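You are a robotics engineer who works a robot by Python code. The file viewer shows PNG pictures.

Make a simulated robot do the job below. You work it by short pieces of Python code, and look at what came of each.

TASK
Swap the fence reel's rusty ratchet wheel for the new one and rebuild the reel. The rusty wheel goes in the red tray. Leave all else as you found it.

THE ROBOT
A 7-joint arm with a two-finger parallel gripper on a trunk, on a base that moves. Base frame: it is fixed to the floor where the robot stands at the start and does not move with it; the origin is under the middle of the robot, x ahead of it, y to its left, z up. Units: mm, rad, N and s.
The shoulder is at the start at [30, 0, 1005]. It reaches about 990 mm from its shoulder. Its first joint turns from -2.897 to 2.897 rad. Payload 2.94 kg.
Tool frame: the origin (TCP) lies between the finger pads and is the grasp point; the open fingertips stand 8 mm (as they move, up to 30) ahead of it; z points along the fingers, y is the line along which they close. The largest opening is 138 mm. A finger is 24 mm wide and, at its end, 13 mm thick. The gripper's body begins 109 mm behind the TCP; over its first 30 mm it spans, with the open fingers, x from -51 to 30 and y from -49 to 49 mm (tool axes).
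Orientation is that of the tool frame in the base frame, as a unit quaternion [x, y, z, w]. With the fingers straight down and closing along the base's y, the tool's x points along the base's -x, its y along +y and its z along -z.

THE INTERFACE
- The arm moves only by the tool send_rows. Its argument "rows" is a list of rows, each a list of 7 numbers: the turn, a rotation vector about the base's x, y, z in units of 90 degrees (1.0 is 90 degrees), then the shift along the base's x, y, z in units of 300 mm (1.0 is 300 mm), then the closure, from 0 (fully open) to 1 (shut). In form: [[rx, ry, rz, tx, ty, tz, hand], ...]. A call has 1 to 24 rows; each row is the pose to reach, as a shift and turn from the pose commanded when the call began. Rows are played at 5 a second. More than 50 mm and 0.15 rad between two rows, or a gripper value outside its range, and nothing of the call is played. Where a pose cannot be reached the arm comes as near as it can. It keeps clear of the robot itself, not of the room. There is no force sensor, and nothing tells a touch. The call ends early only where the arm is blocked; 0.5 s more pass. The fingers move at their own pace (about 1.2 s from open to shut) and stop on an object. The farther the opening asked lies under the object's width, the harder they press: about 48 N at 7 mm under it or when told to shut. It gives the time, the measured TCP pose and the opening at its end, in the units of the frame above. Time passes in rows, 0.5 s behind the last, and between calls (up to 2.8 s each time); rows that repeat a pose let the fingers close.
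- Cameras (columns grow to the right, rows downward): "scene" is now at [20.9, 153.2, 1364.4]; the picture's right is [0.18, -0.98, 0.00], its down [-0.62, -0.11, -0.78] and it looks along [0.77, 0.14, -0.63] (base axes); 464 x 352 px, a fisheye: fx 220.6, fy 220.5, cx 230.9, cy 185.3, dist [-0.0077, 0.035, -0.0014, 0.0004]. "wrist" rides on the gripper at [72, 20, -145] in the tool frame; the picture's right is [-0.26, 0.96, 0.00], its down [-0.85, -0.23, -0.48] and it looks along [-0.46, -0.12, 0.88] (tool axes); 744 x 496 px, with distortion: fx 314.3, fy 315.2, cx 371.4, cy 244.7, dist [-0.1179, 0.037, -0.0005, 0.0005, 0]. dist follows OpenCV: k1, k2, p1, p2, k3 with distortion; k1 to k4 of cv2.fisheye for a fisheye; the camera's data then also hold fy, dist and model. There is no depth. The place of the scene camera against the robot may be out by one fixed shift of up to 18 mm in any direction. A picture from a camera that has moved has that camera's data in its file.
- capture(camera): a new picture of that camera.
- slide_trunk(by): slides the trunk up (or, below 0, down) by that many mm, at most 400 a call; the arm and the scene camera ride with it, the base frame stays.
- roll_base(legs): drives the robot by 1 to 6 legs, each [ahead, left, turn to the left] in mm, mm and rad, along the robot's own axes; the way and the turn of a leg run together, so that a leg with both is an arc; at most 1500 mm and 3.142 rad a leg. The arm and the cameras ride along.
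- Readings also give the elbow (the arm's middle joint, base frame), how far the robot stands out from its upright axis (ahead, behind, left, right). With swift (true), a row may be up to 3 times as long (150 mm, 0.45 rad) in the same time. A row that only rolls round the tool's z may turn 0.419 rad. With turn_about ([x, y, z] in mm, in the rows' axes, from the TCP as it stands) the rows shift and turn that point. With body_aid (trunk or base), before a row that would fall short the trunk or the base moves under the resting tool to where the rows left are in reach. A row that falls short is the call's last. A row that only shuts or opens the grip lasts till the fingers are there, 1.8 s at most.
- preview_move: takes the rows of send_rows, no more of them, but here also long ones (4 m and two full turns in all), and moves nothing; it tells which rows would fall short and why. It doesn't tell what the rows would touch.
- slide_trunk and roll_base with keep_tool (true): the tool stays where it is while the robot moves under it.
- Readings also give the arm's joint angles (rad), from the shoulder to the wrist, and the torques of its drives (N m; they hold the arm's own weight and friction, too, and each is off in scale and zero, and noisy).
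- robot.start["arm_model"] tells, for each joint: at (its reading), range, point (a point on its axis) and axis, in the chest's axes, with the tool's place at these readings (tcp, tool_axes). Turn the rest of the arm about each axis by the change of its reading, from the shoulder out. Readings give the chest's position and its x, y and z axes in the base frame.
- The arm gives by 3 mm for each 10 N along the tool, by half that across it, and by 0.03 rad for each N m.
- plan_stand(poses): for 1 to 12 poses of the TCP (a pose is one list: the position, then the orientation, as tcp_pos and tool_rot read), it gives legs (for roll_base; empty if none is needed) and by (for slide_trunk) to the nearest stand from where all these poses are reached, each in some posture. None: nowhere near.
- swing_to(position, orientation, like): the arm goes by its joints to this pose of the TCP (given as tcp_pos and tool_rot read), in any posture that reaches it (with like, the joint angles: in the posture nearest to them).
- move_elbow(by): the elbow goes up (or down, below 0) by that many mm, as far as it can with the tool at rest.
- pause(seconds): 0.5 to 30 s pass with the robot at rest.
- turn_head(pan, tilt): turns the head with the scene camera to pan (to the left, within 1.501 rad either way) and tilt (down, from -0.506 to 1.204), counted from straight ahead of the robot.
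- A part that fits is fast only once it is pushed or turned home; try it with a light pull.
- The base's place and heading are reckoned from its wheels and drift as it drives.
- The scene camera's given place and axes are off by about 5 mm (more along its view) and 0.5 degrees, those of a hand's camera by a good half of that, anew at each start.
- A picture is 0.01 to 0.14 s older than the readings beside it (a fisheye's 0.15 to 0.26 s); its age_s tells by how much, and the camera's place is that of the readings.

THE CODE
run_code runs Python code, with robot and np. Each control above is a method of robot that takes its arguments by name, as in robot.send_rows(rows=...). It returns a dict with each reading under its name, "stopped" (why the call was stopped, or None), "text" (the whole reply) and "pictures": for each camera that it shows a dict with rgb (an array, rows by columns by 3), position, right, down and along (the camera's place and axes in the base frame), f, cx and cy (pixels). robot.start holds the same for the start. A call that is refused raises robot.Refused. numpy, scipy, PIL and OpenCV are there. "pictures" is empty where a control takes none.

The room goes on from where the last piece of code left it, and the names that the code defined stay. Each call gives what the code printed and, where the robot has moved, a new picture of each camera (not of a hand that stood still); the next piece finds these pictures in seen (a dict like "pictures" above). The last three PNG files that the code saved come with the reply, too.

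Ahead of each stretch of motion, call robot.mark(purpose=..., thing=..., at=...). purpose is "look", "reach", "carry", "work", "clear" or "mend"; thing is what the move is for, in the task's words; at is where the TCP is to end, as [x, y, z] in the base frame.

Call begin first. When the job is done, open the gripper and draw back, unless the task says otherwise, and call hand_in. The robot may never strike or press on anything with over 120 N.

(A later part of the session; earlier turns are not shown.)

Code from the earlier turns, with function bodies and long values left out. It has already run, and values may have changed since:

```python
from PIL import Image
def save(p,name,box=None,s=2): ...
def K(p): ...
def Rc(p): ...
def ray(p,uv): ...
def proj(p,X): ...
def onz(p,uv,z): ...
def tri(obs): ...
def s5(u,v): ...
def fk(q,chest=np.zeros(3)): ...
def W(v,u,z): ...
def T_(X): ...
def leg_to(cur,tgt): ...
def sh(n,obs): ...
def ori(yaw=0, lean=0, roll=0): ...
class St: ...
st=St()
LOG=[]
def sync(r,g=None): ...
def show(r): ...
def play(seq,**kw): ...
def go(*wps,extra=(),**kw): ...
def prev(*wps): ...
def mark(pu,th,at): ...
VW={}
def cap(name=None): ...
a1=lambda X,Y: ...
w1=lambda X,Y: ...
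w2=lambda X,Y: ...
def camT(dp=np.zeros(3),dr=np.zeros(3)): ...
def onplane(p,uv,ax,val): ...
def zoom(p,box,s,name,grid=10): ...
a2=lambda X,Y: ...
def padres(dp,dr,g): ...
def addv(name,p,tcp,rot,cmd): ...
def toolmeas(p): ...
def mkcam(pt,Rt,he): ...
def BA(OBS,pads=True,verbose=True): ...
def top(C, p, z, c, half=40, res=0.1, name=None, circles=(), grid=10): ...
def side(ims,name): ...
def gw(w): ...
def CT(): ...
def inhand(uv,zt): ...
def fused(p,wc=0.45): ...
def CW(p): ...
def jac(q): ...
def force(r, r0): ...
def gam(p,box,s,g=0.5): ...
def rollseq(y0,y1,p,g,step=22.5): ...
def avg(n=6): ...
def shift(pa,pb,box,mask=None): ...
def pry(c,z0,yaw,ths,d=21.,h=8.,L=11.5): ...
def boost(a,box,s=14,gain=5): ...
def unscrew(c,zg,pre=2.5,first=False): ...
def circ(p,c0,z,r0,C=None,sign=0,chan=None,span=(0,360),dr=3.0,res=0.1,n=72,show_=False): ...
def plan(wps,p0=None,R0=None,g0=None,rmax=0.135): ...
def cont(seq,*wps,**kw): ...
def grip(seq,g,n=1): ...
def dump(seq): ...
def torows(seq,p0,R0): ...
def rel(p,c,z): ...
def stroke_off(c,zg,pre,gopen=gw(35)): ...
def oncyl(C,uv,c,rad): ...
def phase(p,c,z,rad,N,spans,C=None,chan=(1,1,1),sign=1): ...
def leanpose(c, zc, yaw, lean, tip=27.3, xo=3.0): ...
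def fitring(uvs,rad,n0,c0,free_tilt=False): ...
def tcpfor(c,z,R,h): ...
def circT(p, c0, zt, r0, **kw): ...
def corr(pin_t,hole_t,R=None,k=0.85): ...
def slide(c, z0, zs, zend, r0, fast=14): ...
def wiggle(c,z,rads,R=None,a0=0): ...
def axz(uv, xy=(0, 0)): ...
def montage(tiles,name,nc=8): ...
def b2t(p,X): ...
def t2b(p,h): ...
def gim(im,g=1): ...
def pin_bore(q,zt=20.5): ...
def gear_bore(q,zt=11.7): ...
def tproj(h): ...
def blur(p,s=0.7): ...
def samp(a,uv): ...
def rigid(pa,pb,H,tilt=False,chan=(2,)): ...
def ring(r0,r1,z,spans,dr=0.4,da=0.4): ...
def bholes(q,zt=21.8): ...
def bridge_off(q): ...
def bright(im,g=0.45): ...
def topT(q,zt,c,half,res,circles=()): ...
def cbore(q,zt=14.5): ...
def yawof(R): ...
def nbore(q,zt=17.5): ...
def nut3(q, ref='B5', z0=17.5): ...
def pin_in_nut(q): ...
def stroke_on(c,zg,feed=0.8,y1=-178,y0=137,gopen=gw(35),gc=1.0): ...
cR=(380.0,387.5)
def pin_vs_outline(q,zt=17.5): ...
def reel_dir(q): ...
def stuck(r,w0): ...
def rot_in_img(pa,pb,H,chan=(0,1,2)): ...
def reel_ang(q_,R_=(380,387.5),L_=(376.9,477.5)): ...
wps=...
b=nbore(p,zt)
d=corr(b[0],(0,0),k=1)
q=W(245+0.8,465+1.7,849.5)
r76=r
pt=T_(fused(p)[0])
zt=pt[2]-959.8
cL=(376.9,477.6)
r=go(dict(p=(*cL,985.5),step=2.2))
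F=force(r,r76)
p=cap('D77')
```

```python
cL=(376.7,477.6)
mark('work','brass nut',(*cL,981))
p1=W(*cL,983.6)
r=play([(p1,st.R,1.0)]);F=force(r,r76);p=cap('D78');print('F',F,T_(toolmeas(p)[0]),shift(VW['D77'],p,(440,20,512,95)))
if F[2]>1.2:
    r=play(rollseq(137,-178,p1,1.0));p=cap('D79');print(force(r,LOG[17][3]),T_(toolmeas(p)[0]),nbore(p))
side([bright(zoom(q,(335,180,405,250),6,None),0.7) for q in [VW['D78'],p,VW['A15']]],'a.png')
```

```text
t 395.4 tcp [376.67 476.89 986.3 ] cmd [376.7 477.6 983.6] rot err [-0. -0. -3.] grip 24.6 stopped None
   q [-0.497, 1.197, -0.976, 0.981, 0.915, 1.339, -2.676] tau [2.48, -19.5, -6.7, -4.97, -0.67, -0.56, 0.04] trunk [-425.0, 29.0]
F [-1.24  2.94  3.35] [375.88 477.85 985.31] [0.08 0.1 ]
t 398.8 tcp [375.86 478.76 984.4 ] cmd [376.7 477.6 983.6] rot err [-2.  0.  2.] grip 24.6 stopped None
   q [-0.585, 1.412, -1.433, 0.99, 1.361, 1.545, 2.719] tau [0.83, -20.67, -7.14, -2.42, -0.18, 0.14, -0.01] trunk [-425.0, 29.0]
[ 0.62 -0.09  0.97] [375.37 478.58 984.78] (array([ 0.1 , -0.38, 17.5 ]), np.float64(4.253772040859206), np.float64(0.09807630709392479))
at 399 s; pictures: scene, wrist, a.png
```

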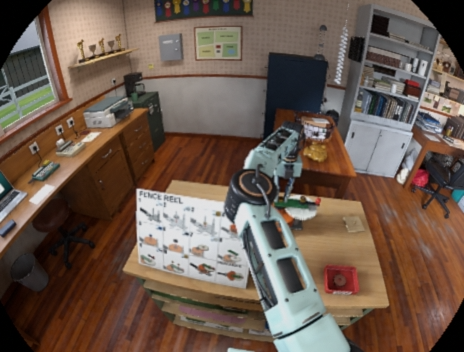

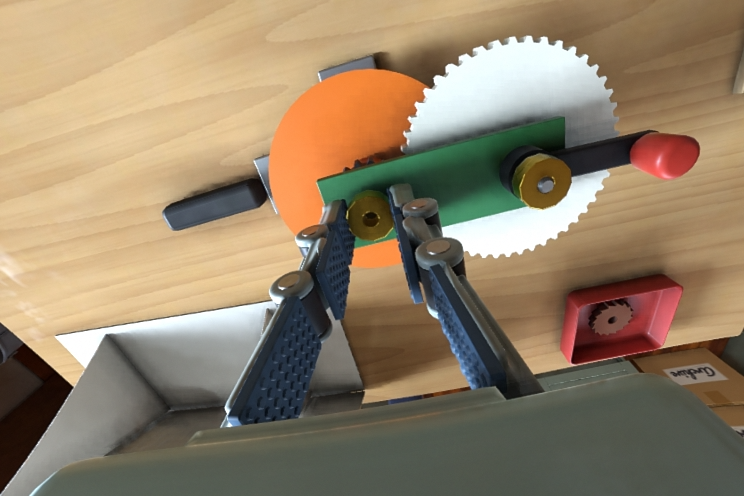

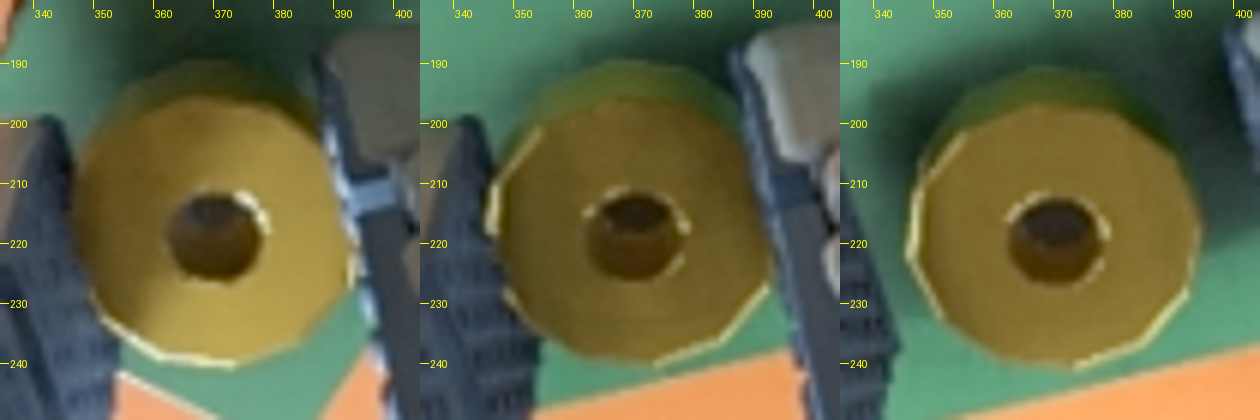

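```python
cL=(376.6,477.8)
pics=[VW['D79']]
for k,zg in enumerate([984.3,983.5,982.9]):
    r,q=stroke_on(cL,zg,feed=1.1);p=cap('D8%d'%k);pics.append(p)
    print('  F',force(r,LOG[17][3]),T_(toolmeas(q)[0]),T_(toolmeas(p)[0]),'R',np.round(circ(p,(380,387.5),979.5,3.1,dr=1.8,chan=(-0.8,0,1.8))[0],2))
    if abs(r['joint torques'][6])>0.2 or r['grip_width']>25.3: break
side([bright(zoom(q_,(350,195,392,240),6,None),0.6) for q_ in pics+[VW['A15']]],'a.png')
```

```text
t 403.7 tcp [376.19 479.14 984.5 ] cmd [376.6 477.8 984.3] rot err [ 2. -1. -1.] grip 24.6 stopped None
   q [-0.504, 1.204, -0.991, 0.99, 0.934, 1.337, -2.684] tau [0.93, -20.53, -6.03, -4.54, -0.54, 0.46, 0.07] trunk [-425.0, 29.0]
t 407.3 tcp [377.08 478.31 983.6 ] cmd [376.6 477.8 983.2] rot err [-2.  4. -2.] grip 24.6 stopped None
   q [-0.579, 1.41, -1.429, 0.979, 1.356, 1.548, 2.724] tau [0.34, -21.69, -7.46, -1.72, 0.03, -0.11, 0.03] trunk [-425.0, 29.0]
  F [-0.13 -0.45 -0.23] [376.42 478.28 983.86] [376.73 477.67 983.56] R [379.63 388.01]
t 412.2 tcp [377.31 478.66 984.  ] cmd [376.6 477.8 983.5] rot err [ 2. -1.  3.] grip 24.6 stopped None
   q [-0.501, 1.203, -0.986, 0.984, 0.929, 1.34, -2.688] tau [1.16, -21.25, -6.51, -4.76, -0.41, 0.09, 0.03] trunk [-425.0, 29.0]
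t 415.9 tcp [376.86 477.44 982.  ] cmd [376.6 477.8 982.4] rot err [0. 2. 4.] grip 24.6 stopped None
   q [-0.581, 1.419, -1.438, 0.981, 1.37, 1.548, 2.717] tau [0.08, -21.65, -7.17, -2.76, 0.08, 0.22, 0.07] trunk [-425.0, 29.0]
  F [ 0.59 -1.17 -0.39] [376.83 478.04 983.67] [376.5  477.43 982.72] R [379.7  388.12]
t 420.8 tcp [376.77 477.83 984.4 ] cmd [376.6 477.8 982.9] rot err [ 2. -1.  5.] grip 24.6 stopped None
   q [-0.508, 1.213, -1.007, 0.986, 0.949, 1.346, -2.695] tau [0.85, -20.85, -6.22, -5.21, -0.4, 0.1, 0.09] trunk [-425.0, 29.0]
t 424.4 tcp [374.83 478.34 983.9 ] cmd [376.6 477.8 981.8] rot err [-4.  0. -0.] grip 24.6 stopped None
   q [-0.585, 1.414, -1.435, 0.99, 1.365, 1.545, 2.717] tau [0.49, -21.14, -7.3, -2.28, -0.08, -0.11, 0.08] trunk [-425.0, 29.0]
  F [-0.2  -0.34  0.55] [376.52 477.7  983.01] [375.19 478.14 982.44] R [379.43 388.33]
at 424 s; pictures: scene, wrist, a.png
```

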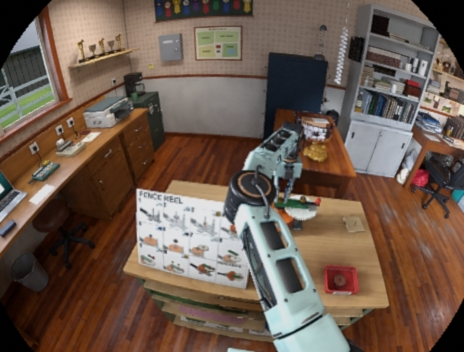

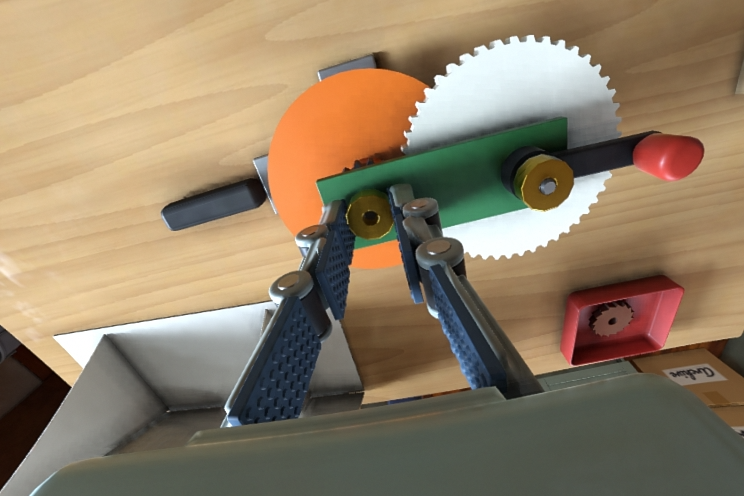

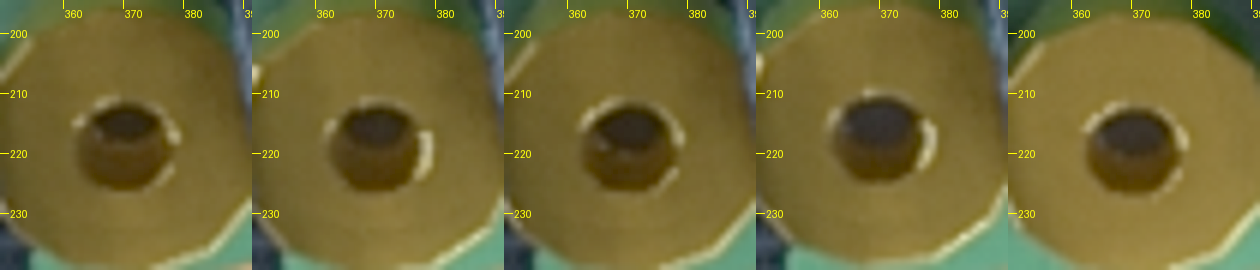

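```python
r,q=stroke_on(cL,982.7,feed=0.9,y1=2);VW['D83']=q
y=2;hist=[]
while y>-100:
    t=r['joint torques'][6];hist.append((y,t,r['grip_width']))
    if t>0.44 or r['grip_width']>25.3: break
    y-= 15 if t<0.14 and y>-20 else (8 if t<0.28 else 4)
    r=play([(st.p,ori(y),1.0)])
print(hist)
p=cap('D84');r84=r
side([bright(zoom(q_,(350,195,392,240),6,None),0.6) for q_ in [q,p,VW['A5'],VW['A13']]],'a.png')
bright(top(CW(p),p,950.7,(378,470),(60,80),0.15,None,[(376.9,477.5,13)],10),0.8).save('b.png')
```

```text
t 429.3 tcp [375.98 478.69 982.1 ] cmd [376.6 477.8 982.7] rot err [-0. -0. -1.] grip 24.6 stopped None
   q [-0.513, 1.213, -1.016, 0.995, 0.958, 1.344, -2.693] tau [1.23, -21.15, -7.08, -3.83, -0.6, 0.06, 0.07] trunk [-425.0, 29.0]
t 431.4 tcp [377.33 477.13 982.4 ] cmd [376.6 477.8 981.8] rot err [-4. -4. -0.] grip 24.6 stopped None
   q [-0.564, 1.328, -1.258, 0.988, 1.194, 1.447, -0.398] tau [0.63, -19.53, -7.14, -1.56, -1.37, 1.49, 0.1] trunk [-425.0, 29.0]
t 432.1 tcp [377.2 476.8 982.3] cmd [376.6 477.8 981.8] rot err [-6. -7.  4.] grip 24.6 stopped None
   q [-0.569, 1.328, -1.264, 0.998, 1.199, 1.442, -0.141] tau [1.27, -19.88, -6.39, -2.42, -0.89, 1.29, 0.07] trunk [-425.0, 29.0]
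t 432.7 tcp [377.63 476.68 981.5 ] cmd [376.6 477.8 981.8] rot err [-6. -4.  1.] grip 24.6 stopped None
   q [-0.569, 1.342, -1.293, 0.99, 1.225, 1.464, 0.119] tau [0.92, -20.21, -6.34, -2.1, -0.82, 1.39, 0.1] trunk [-425.0, 29.0]
t 433.2 tcp [377.55 476.57 981.5 ] cmd [376.6 477.8 981.8] rot err [-4. -5. -1.] grip 24.6 stopped None
   q [-0.569, 1.342, -1.295, 0.988, 1.225, 1.466, 0.262] tau [0.5, -20.04, -6.96, -2.34, -0.88, 1.13, 0.08] trunk [-425.0, 29.0]
t 433.7 tcp [377.38 476.43 981.5 ] cmd [376.6 477.8 981.8] rot err [-6. -6.  5.] grip 24.6 stopped None
   q [-0.569, 1.344, -1.297, 0.988, 1.227, 1.468, 0.393] tau [0.72, -19.76, -6.59, -2.43, -0.8, 1.18, 0.16] trunk [-425.0, 29.0]
t 434.2 tcp [377.2  476.29 981.5 ] cmd [376.6 477.8 981.8] rot err [-5. -4. 11.] grip 24.6 stopped None
   q [-0.571, 1.344, -1.299, 0.99, 1.229, 1.468, 0.529] tau [-0.32, -20.91, -6.38, -1.66, -0.54, 1.28, 0.13] trunk [-425.0, 29.0]
t 434.8 tcp [376.46 476.44 982.9 ] cmd [376.6 477.8 981.8] rot err [-6. -5. 13.] grip 24.6 stopped None
   q [-0.574, 1.356, -1.33, 0.988, 1.255, 1.487, 0.663] tau [-0.51, -20.89, -6.7, -2.48, -0.08, 0.76, 0.38] trunk [-425.0, 29.0]
t 435.3 tcp [376.36 476.41 982.8 ] cmd [376.6 477.8 981.8] rot err [-4. -5. 10.] grip 25.4 stopped None
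   q [-0.574, 1.356, -1.328, 0.991, 1.257, 1.485, 0.733] tau [-0.04, -20.72, -5.81, -2.06, 0.06, 1.02, 0.46] trunk [-425.0, 29.0]
[(2, 0.1, 24.6), (-13, 0.07, 24.6), (-28, 0.1, 24.6), (-36, 0.08, 24.6), (-44, 0.16, 24.6), (-52, 0.13, 24.6), (-60, 0.38, 24.6), (-64, 0.46, 25.4)]
at 435 s; pictures: scene, wrist, a.png, b.png
```

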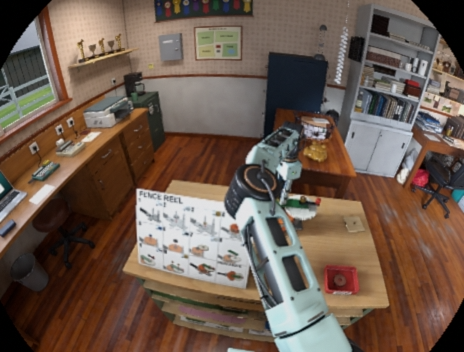

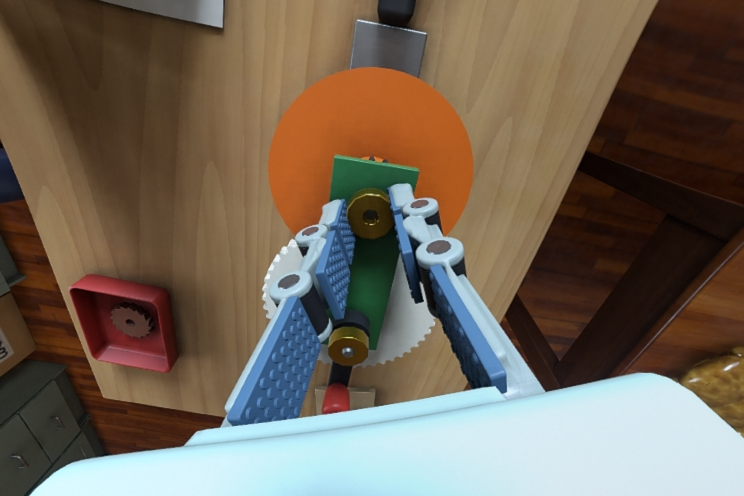

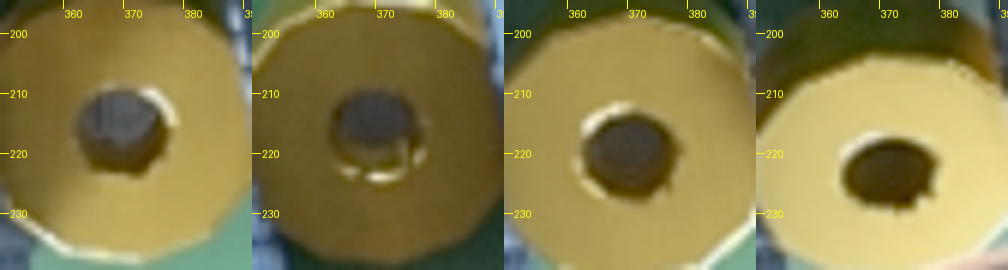

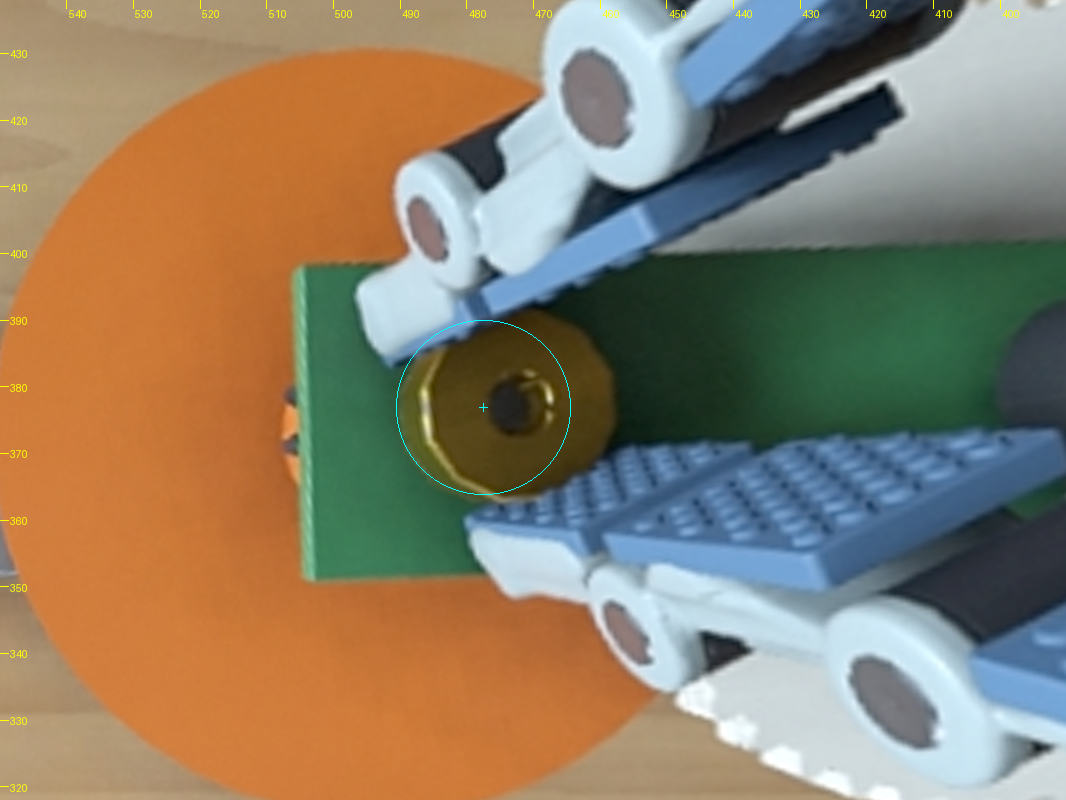

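```python
r=play([(W(*cL,985.8),ori(-63),1.0)]);p2=cap('D85');print('pull',force(r,r84),T_(toolmeas(VW['D84'])[0]),T_(toolmeas(p2)[0]))
for q_ in (VW['D84'],p2):
    f=circ(q_,(376.7,477.3),899.5,75,span=[(0,180)],dr=3,chan=(1,-0.5,-0.5));print('flange',np.round(f[0],2),round(f[1],2),'R',np.round(circ(q_,(380,387.5),979.5,3.1,dr=2.2,chan=(-0.8,0,1.8))[0],2))
side([bright(zoom(q_,(335,150,420,250),6,None),0.6) for q_ in [VW['D84'],p2]],'a.png')
```

```text
t 435.6 tcp [376.46 476.44 982.9 ] cmd [376.6 477.8 985.8] rot err [-4.  1. -6.] grip 25.4 stopped None
   q [-0.572, 1.354, -1.328, 0.988, 1.251, 1.489, 0.735] tau [-0.47, -24.92, -8.2, -3.69, -0.34, 1.25, -0.08] trunk [-425.0, 29.0]
pull [ 1.07 -0.09 -8.01] [376.4  475.96 982.5 ] [376.36 476.15 982.46]
flange [376.4  478.24] 74.92 R [378.67 388.87]
flange [376.26 477.79] 75.53 R [379.23 387.07]
at 436 s; pictures: scene, wrist, a.png
```

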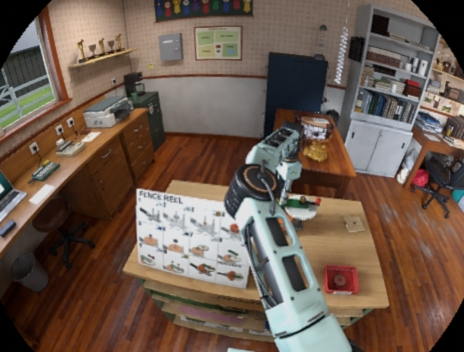

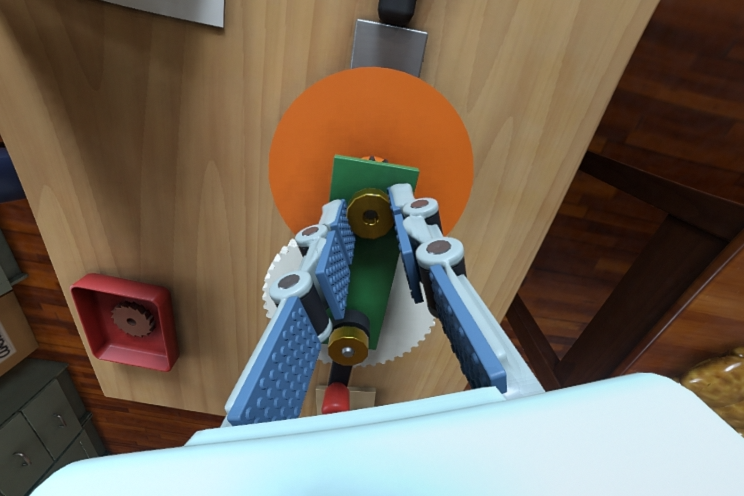

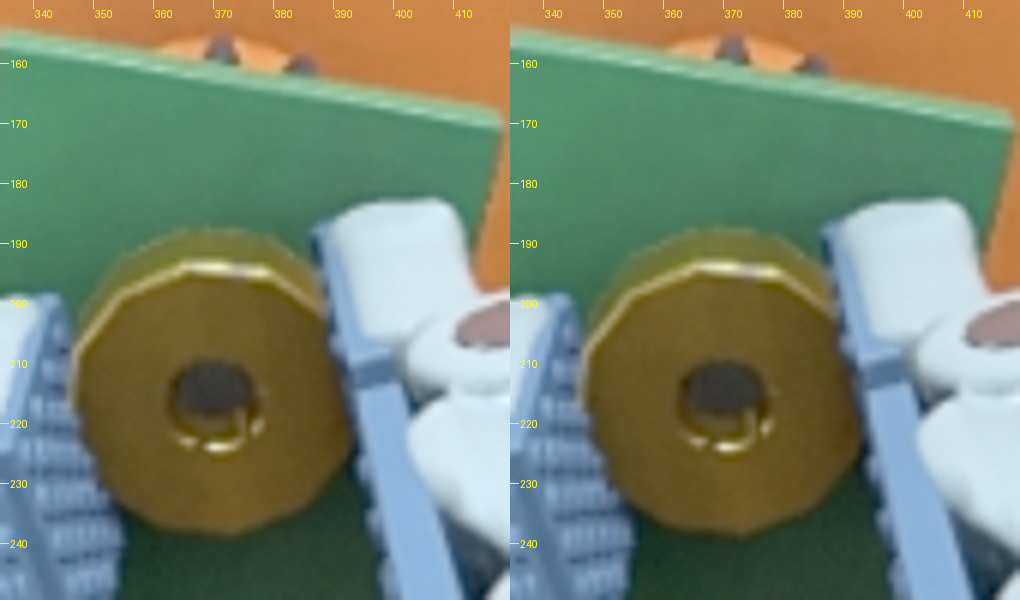

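```python
mark('clear','fence reel',(270,400,1100))
play([(W(*cL,983.5),st.R,gw(38))])
wps=[dict(p=(*cL,1035),step=26,rad=18),dict(p=(270,400,1100),R=ori(10),g=0.0)]
prev(*wps);r=go(*wps);p=cap('D86')
s=robot.capture(camera='scene')['pictures']['scene']
Image.fromarray(s['rgb']).resize((1160,880),Image.BICUBIC).save('sc.png')
Image.fromarray(VW['A1']['rgb']).save('a1.png')
```

```text
t 436.4 tcp [375.67 478.21 984.5 ] cmd [376.6 477.8 983.5] rot err [1. 2. 3.] grip 39.0 stopped None
   q [-0.571, 1.351, -1.323, 0.984, 1.253, 1.494, 0.726] tau [1.08, -21.32, -7.26, -2.78, -0.08, -0.13, -0.06] trunk [-425.0, 29.0]
rows 13
every row is in reach
t 439.6 tcp [ 269.11  400.75 1100.3 ] cmd [ 270.  400. 1100.] rot err [ 4. -0.  0.] grip 137.8 stopped None
   q [-0.728, 0.998, -1.372, 1.477, 0.981, 1.457, -0.829] tau [0.74, -16.59, -7.66, -4.86, -0.05, -0.19, 0.0] trunk [-425.0, 29.0]
at 440 s; pictures: scene, wrist, sc.png, a1.png
```

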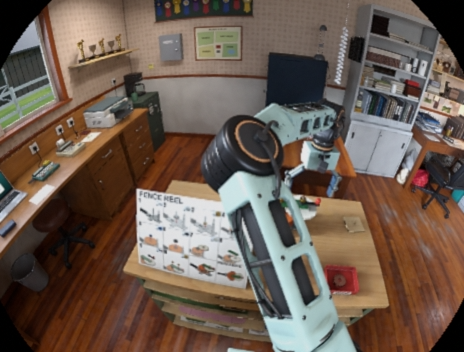

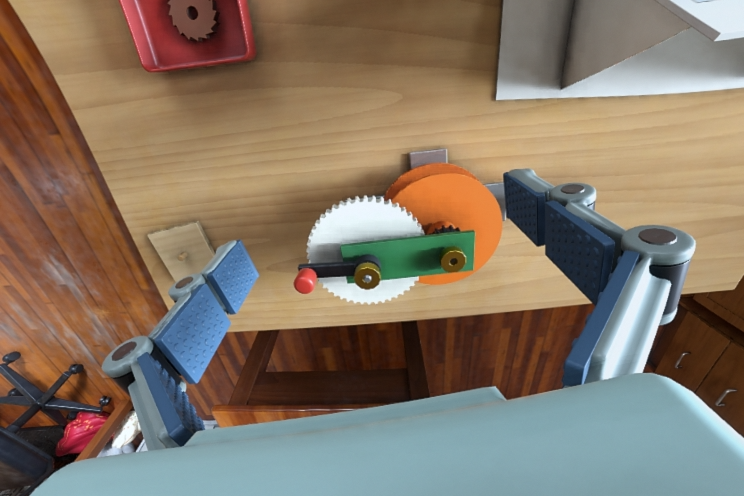

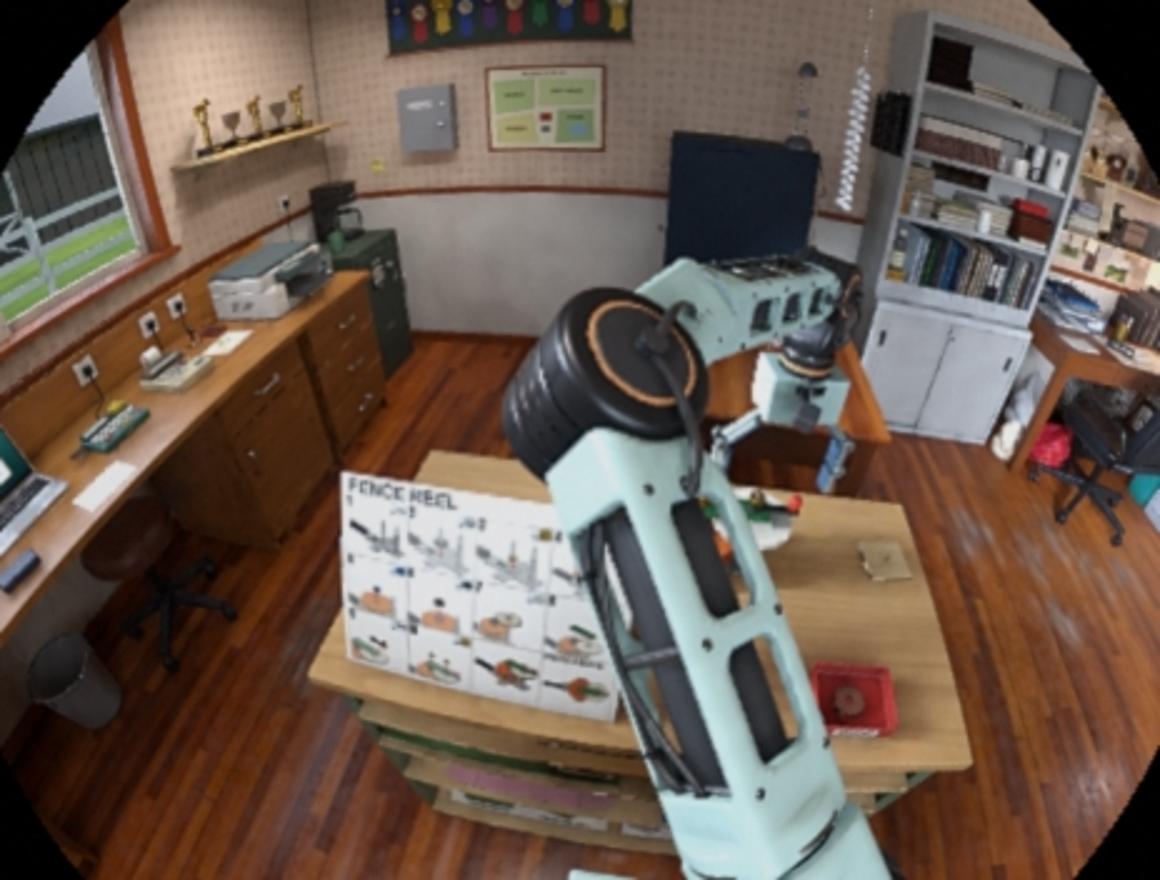

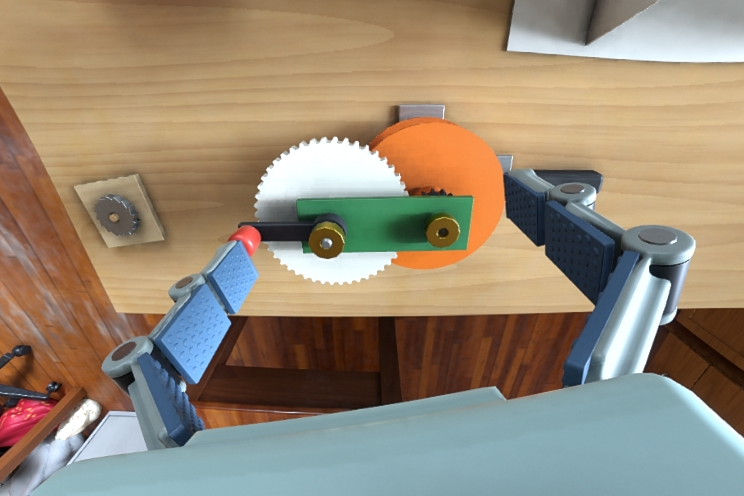

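```python
ims=[top(CW(VW[n]),VW[n],950.7,(378,435),(95,150),0.25,None,[],50) for n in ['A1','D86']]
o=Image.new('RGB',(1200,1520));o.paste(ims[0],(0,0));o.paste(ims[1],(0,760));o.resize((900,1140)).save('a.png')
for n in ['A1','D86']:
    q=VW[n];g=circ(q,(379,387.3),933,67,span=[(0,50),(130,360)],dr=6,chan=(0,0,1));f=circ(q,(376,477.3),899.5,75,span=[(0,140)],dr=5,chan=(1,-0.5,-0.5))
    nR=circ(q,g[0],978.1,13,span=[(-60,60),(120,240)],dr=2.5);nL=circ(q,f[0],963.5,13,span=[(-60,60),(120,240)],dr=2.5)
    print(n,'gear',np.round(g[0],1),round(g[1],1),'spool',np.round(f[0],1),round(f[1],1),'nutR',np.round(nR[0],1),round(nR[1],1),'nutL',np.round(nL[0],1),round(nL[1],1))
for n in ['W1','W2']:
    Image.fromarray(VW[n]['rgb']).resize((VW[n]['rgb'].shape[1]*2,VW[n]['rgb'].shape[0]*2),Image.BICUBIC).save(n+'.png')
```

```text
A1 gear [376.9 386.4] 67.8 spool [375.4 477.5] 75.0 nutR [377.5 387.1] 12.8 nutL [375.2 477.2] 13.3
D86 gear [379.4 386.4] 68.1 spool [377.6 477.6] 75.0 nutR [380.8 386.9] 12.7 nutL [378.  476.2] 13.3
at 440 s; pictures: a.png, W1.png, W2.png
```

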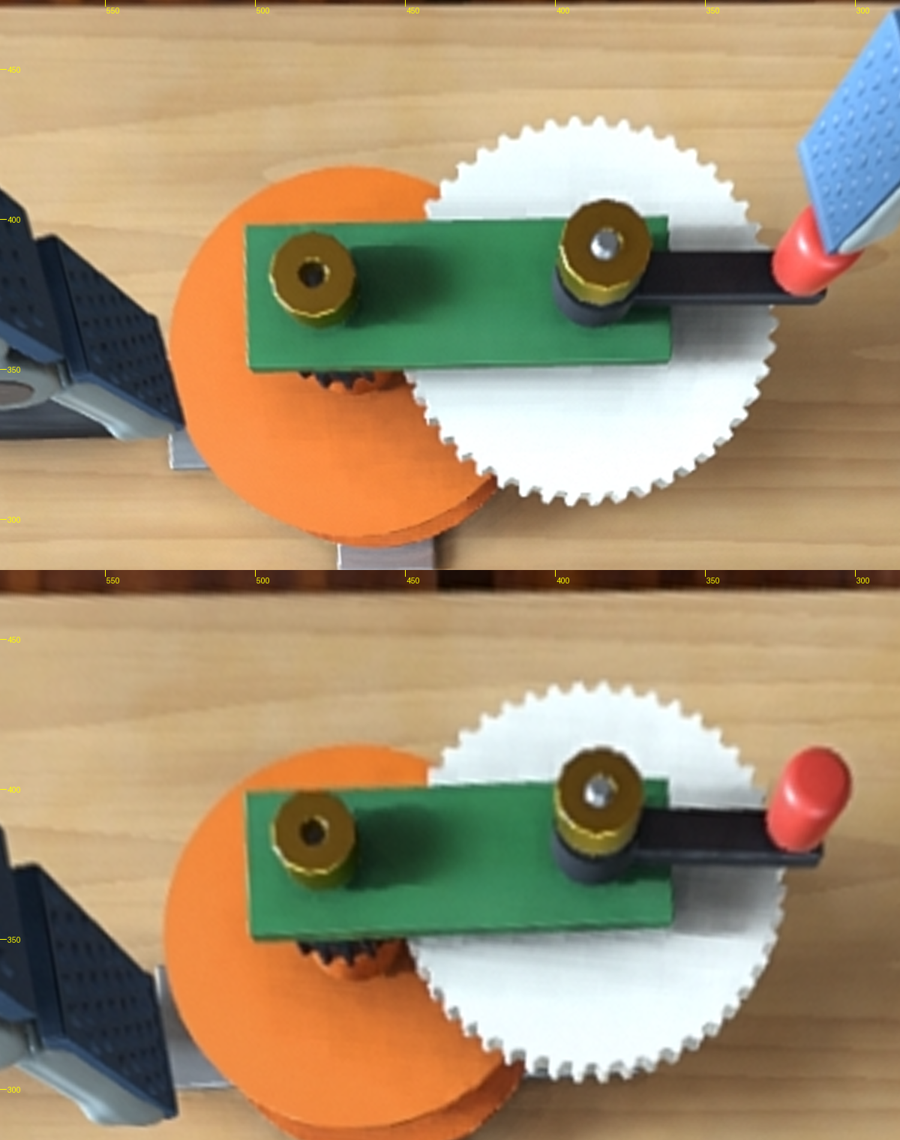

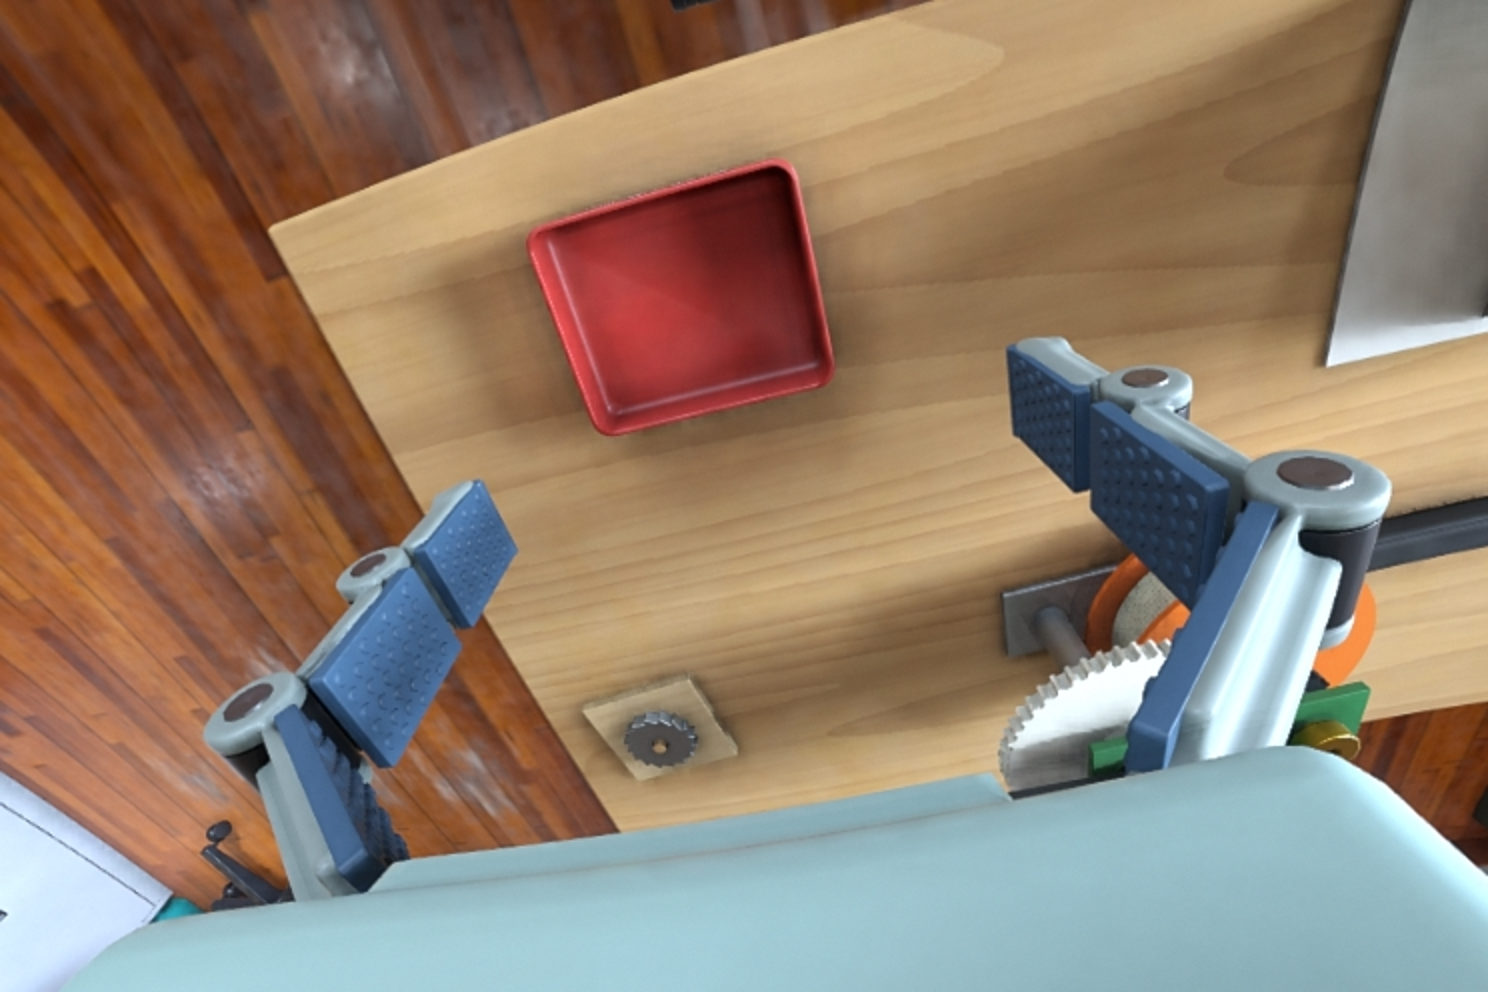

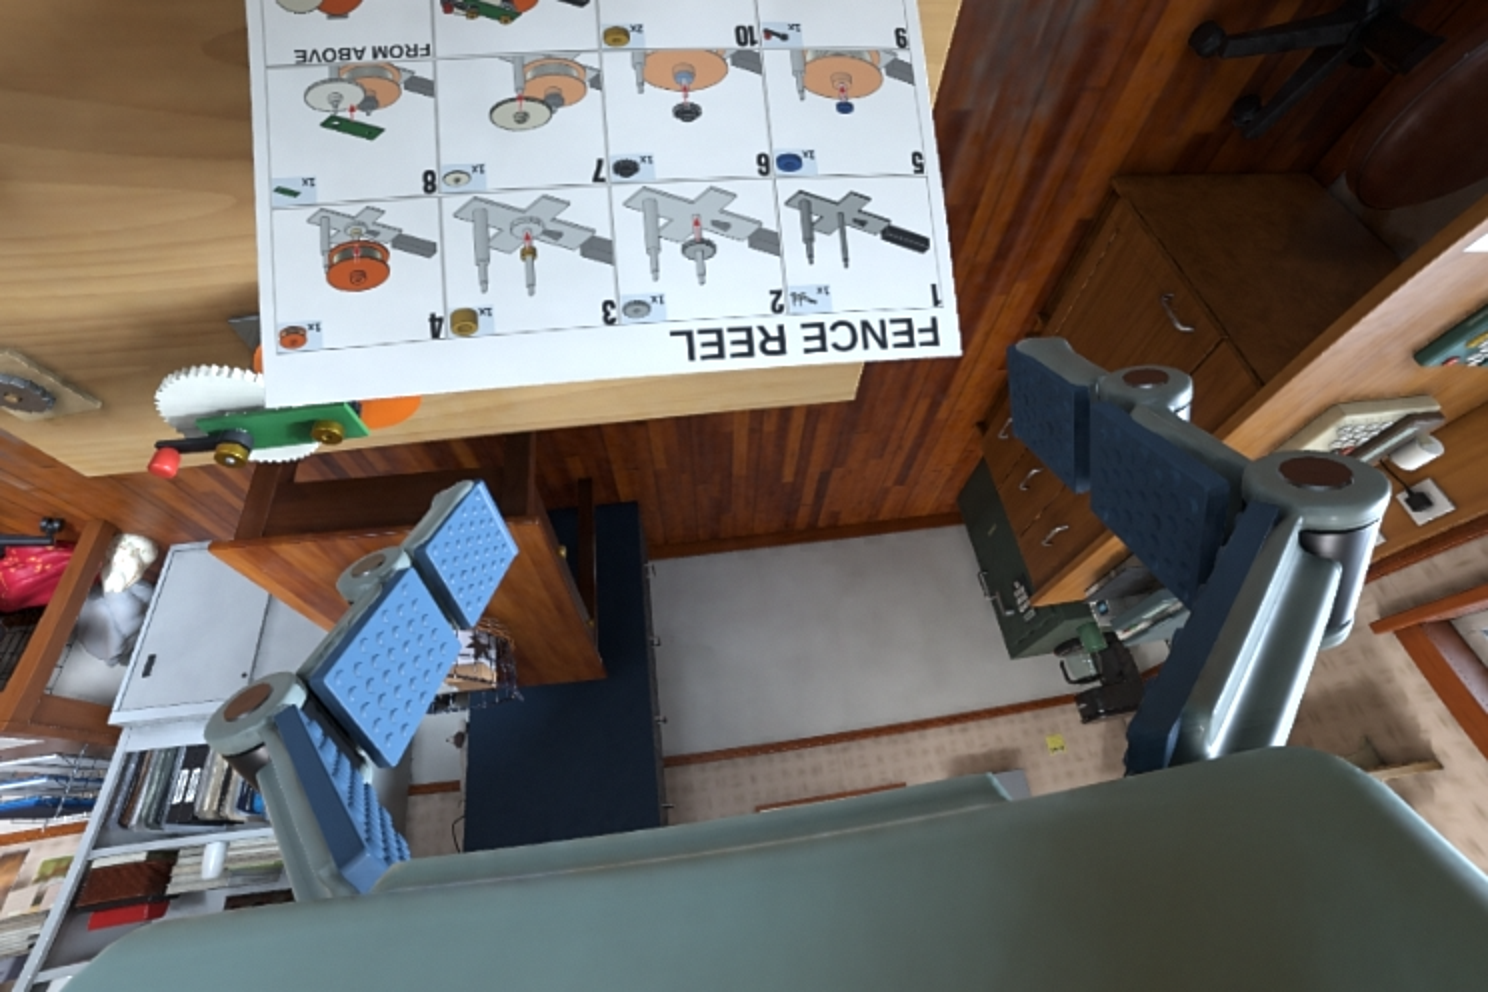

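Request:
hand_in()

```text
Handed in.
```

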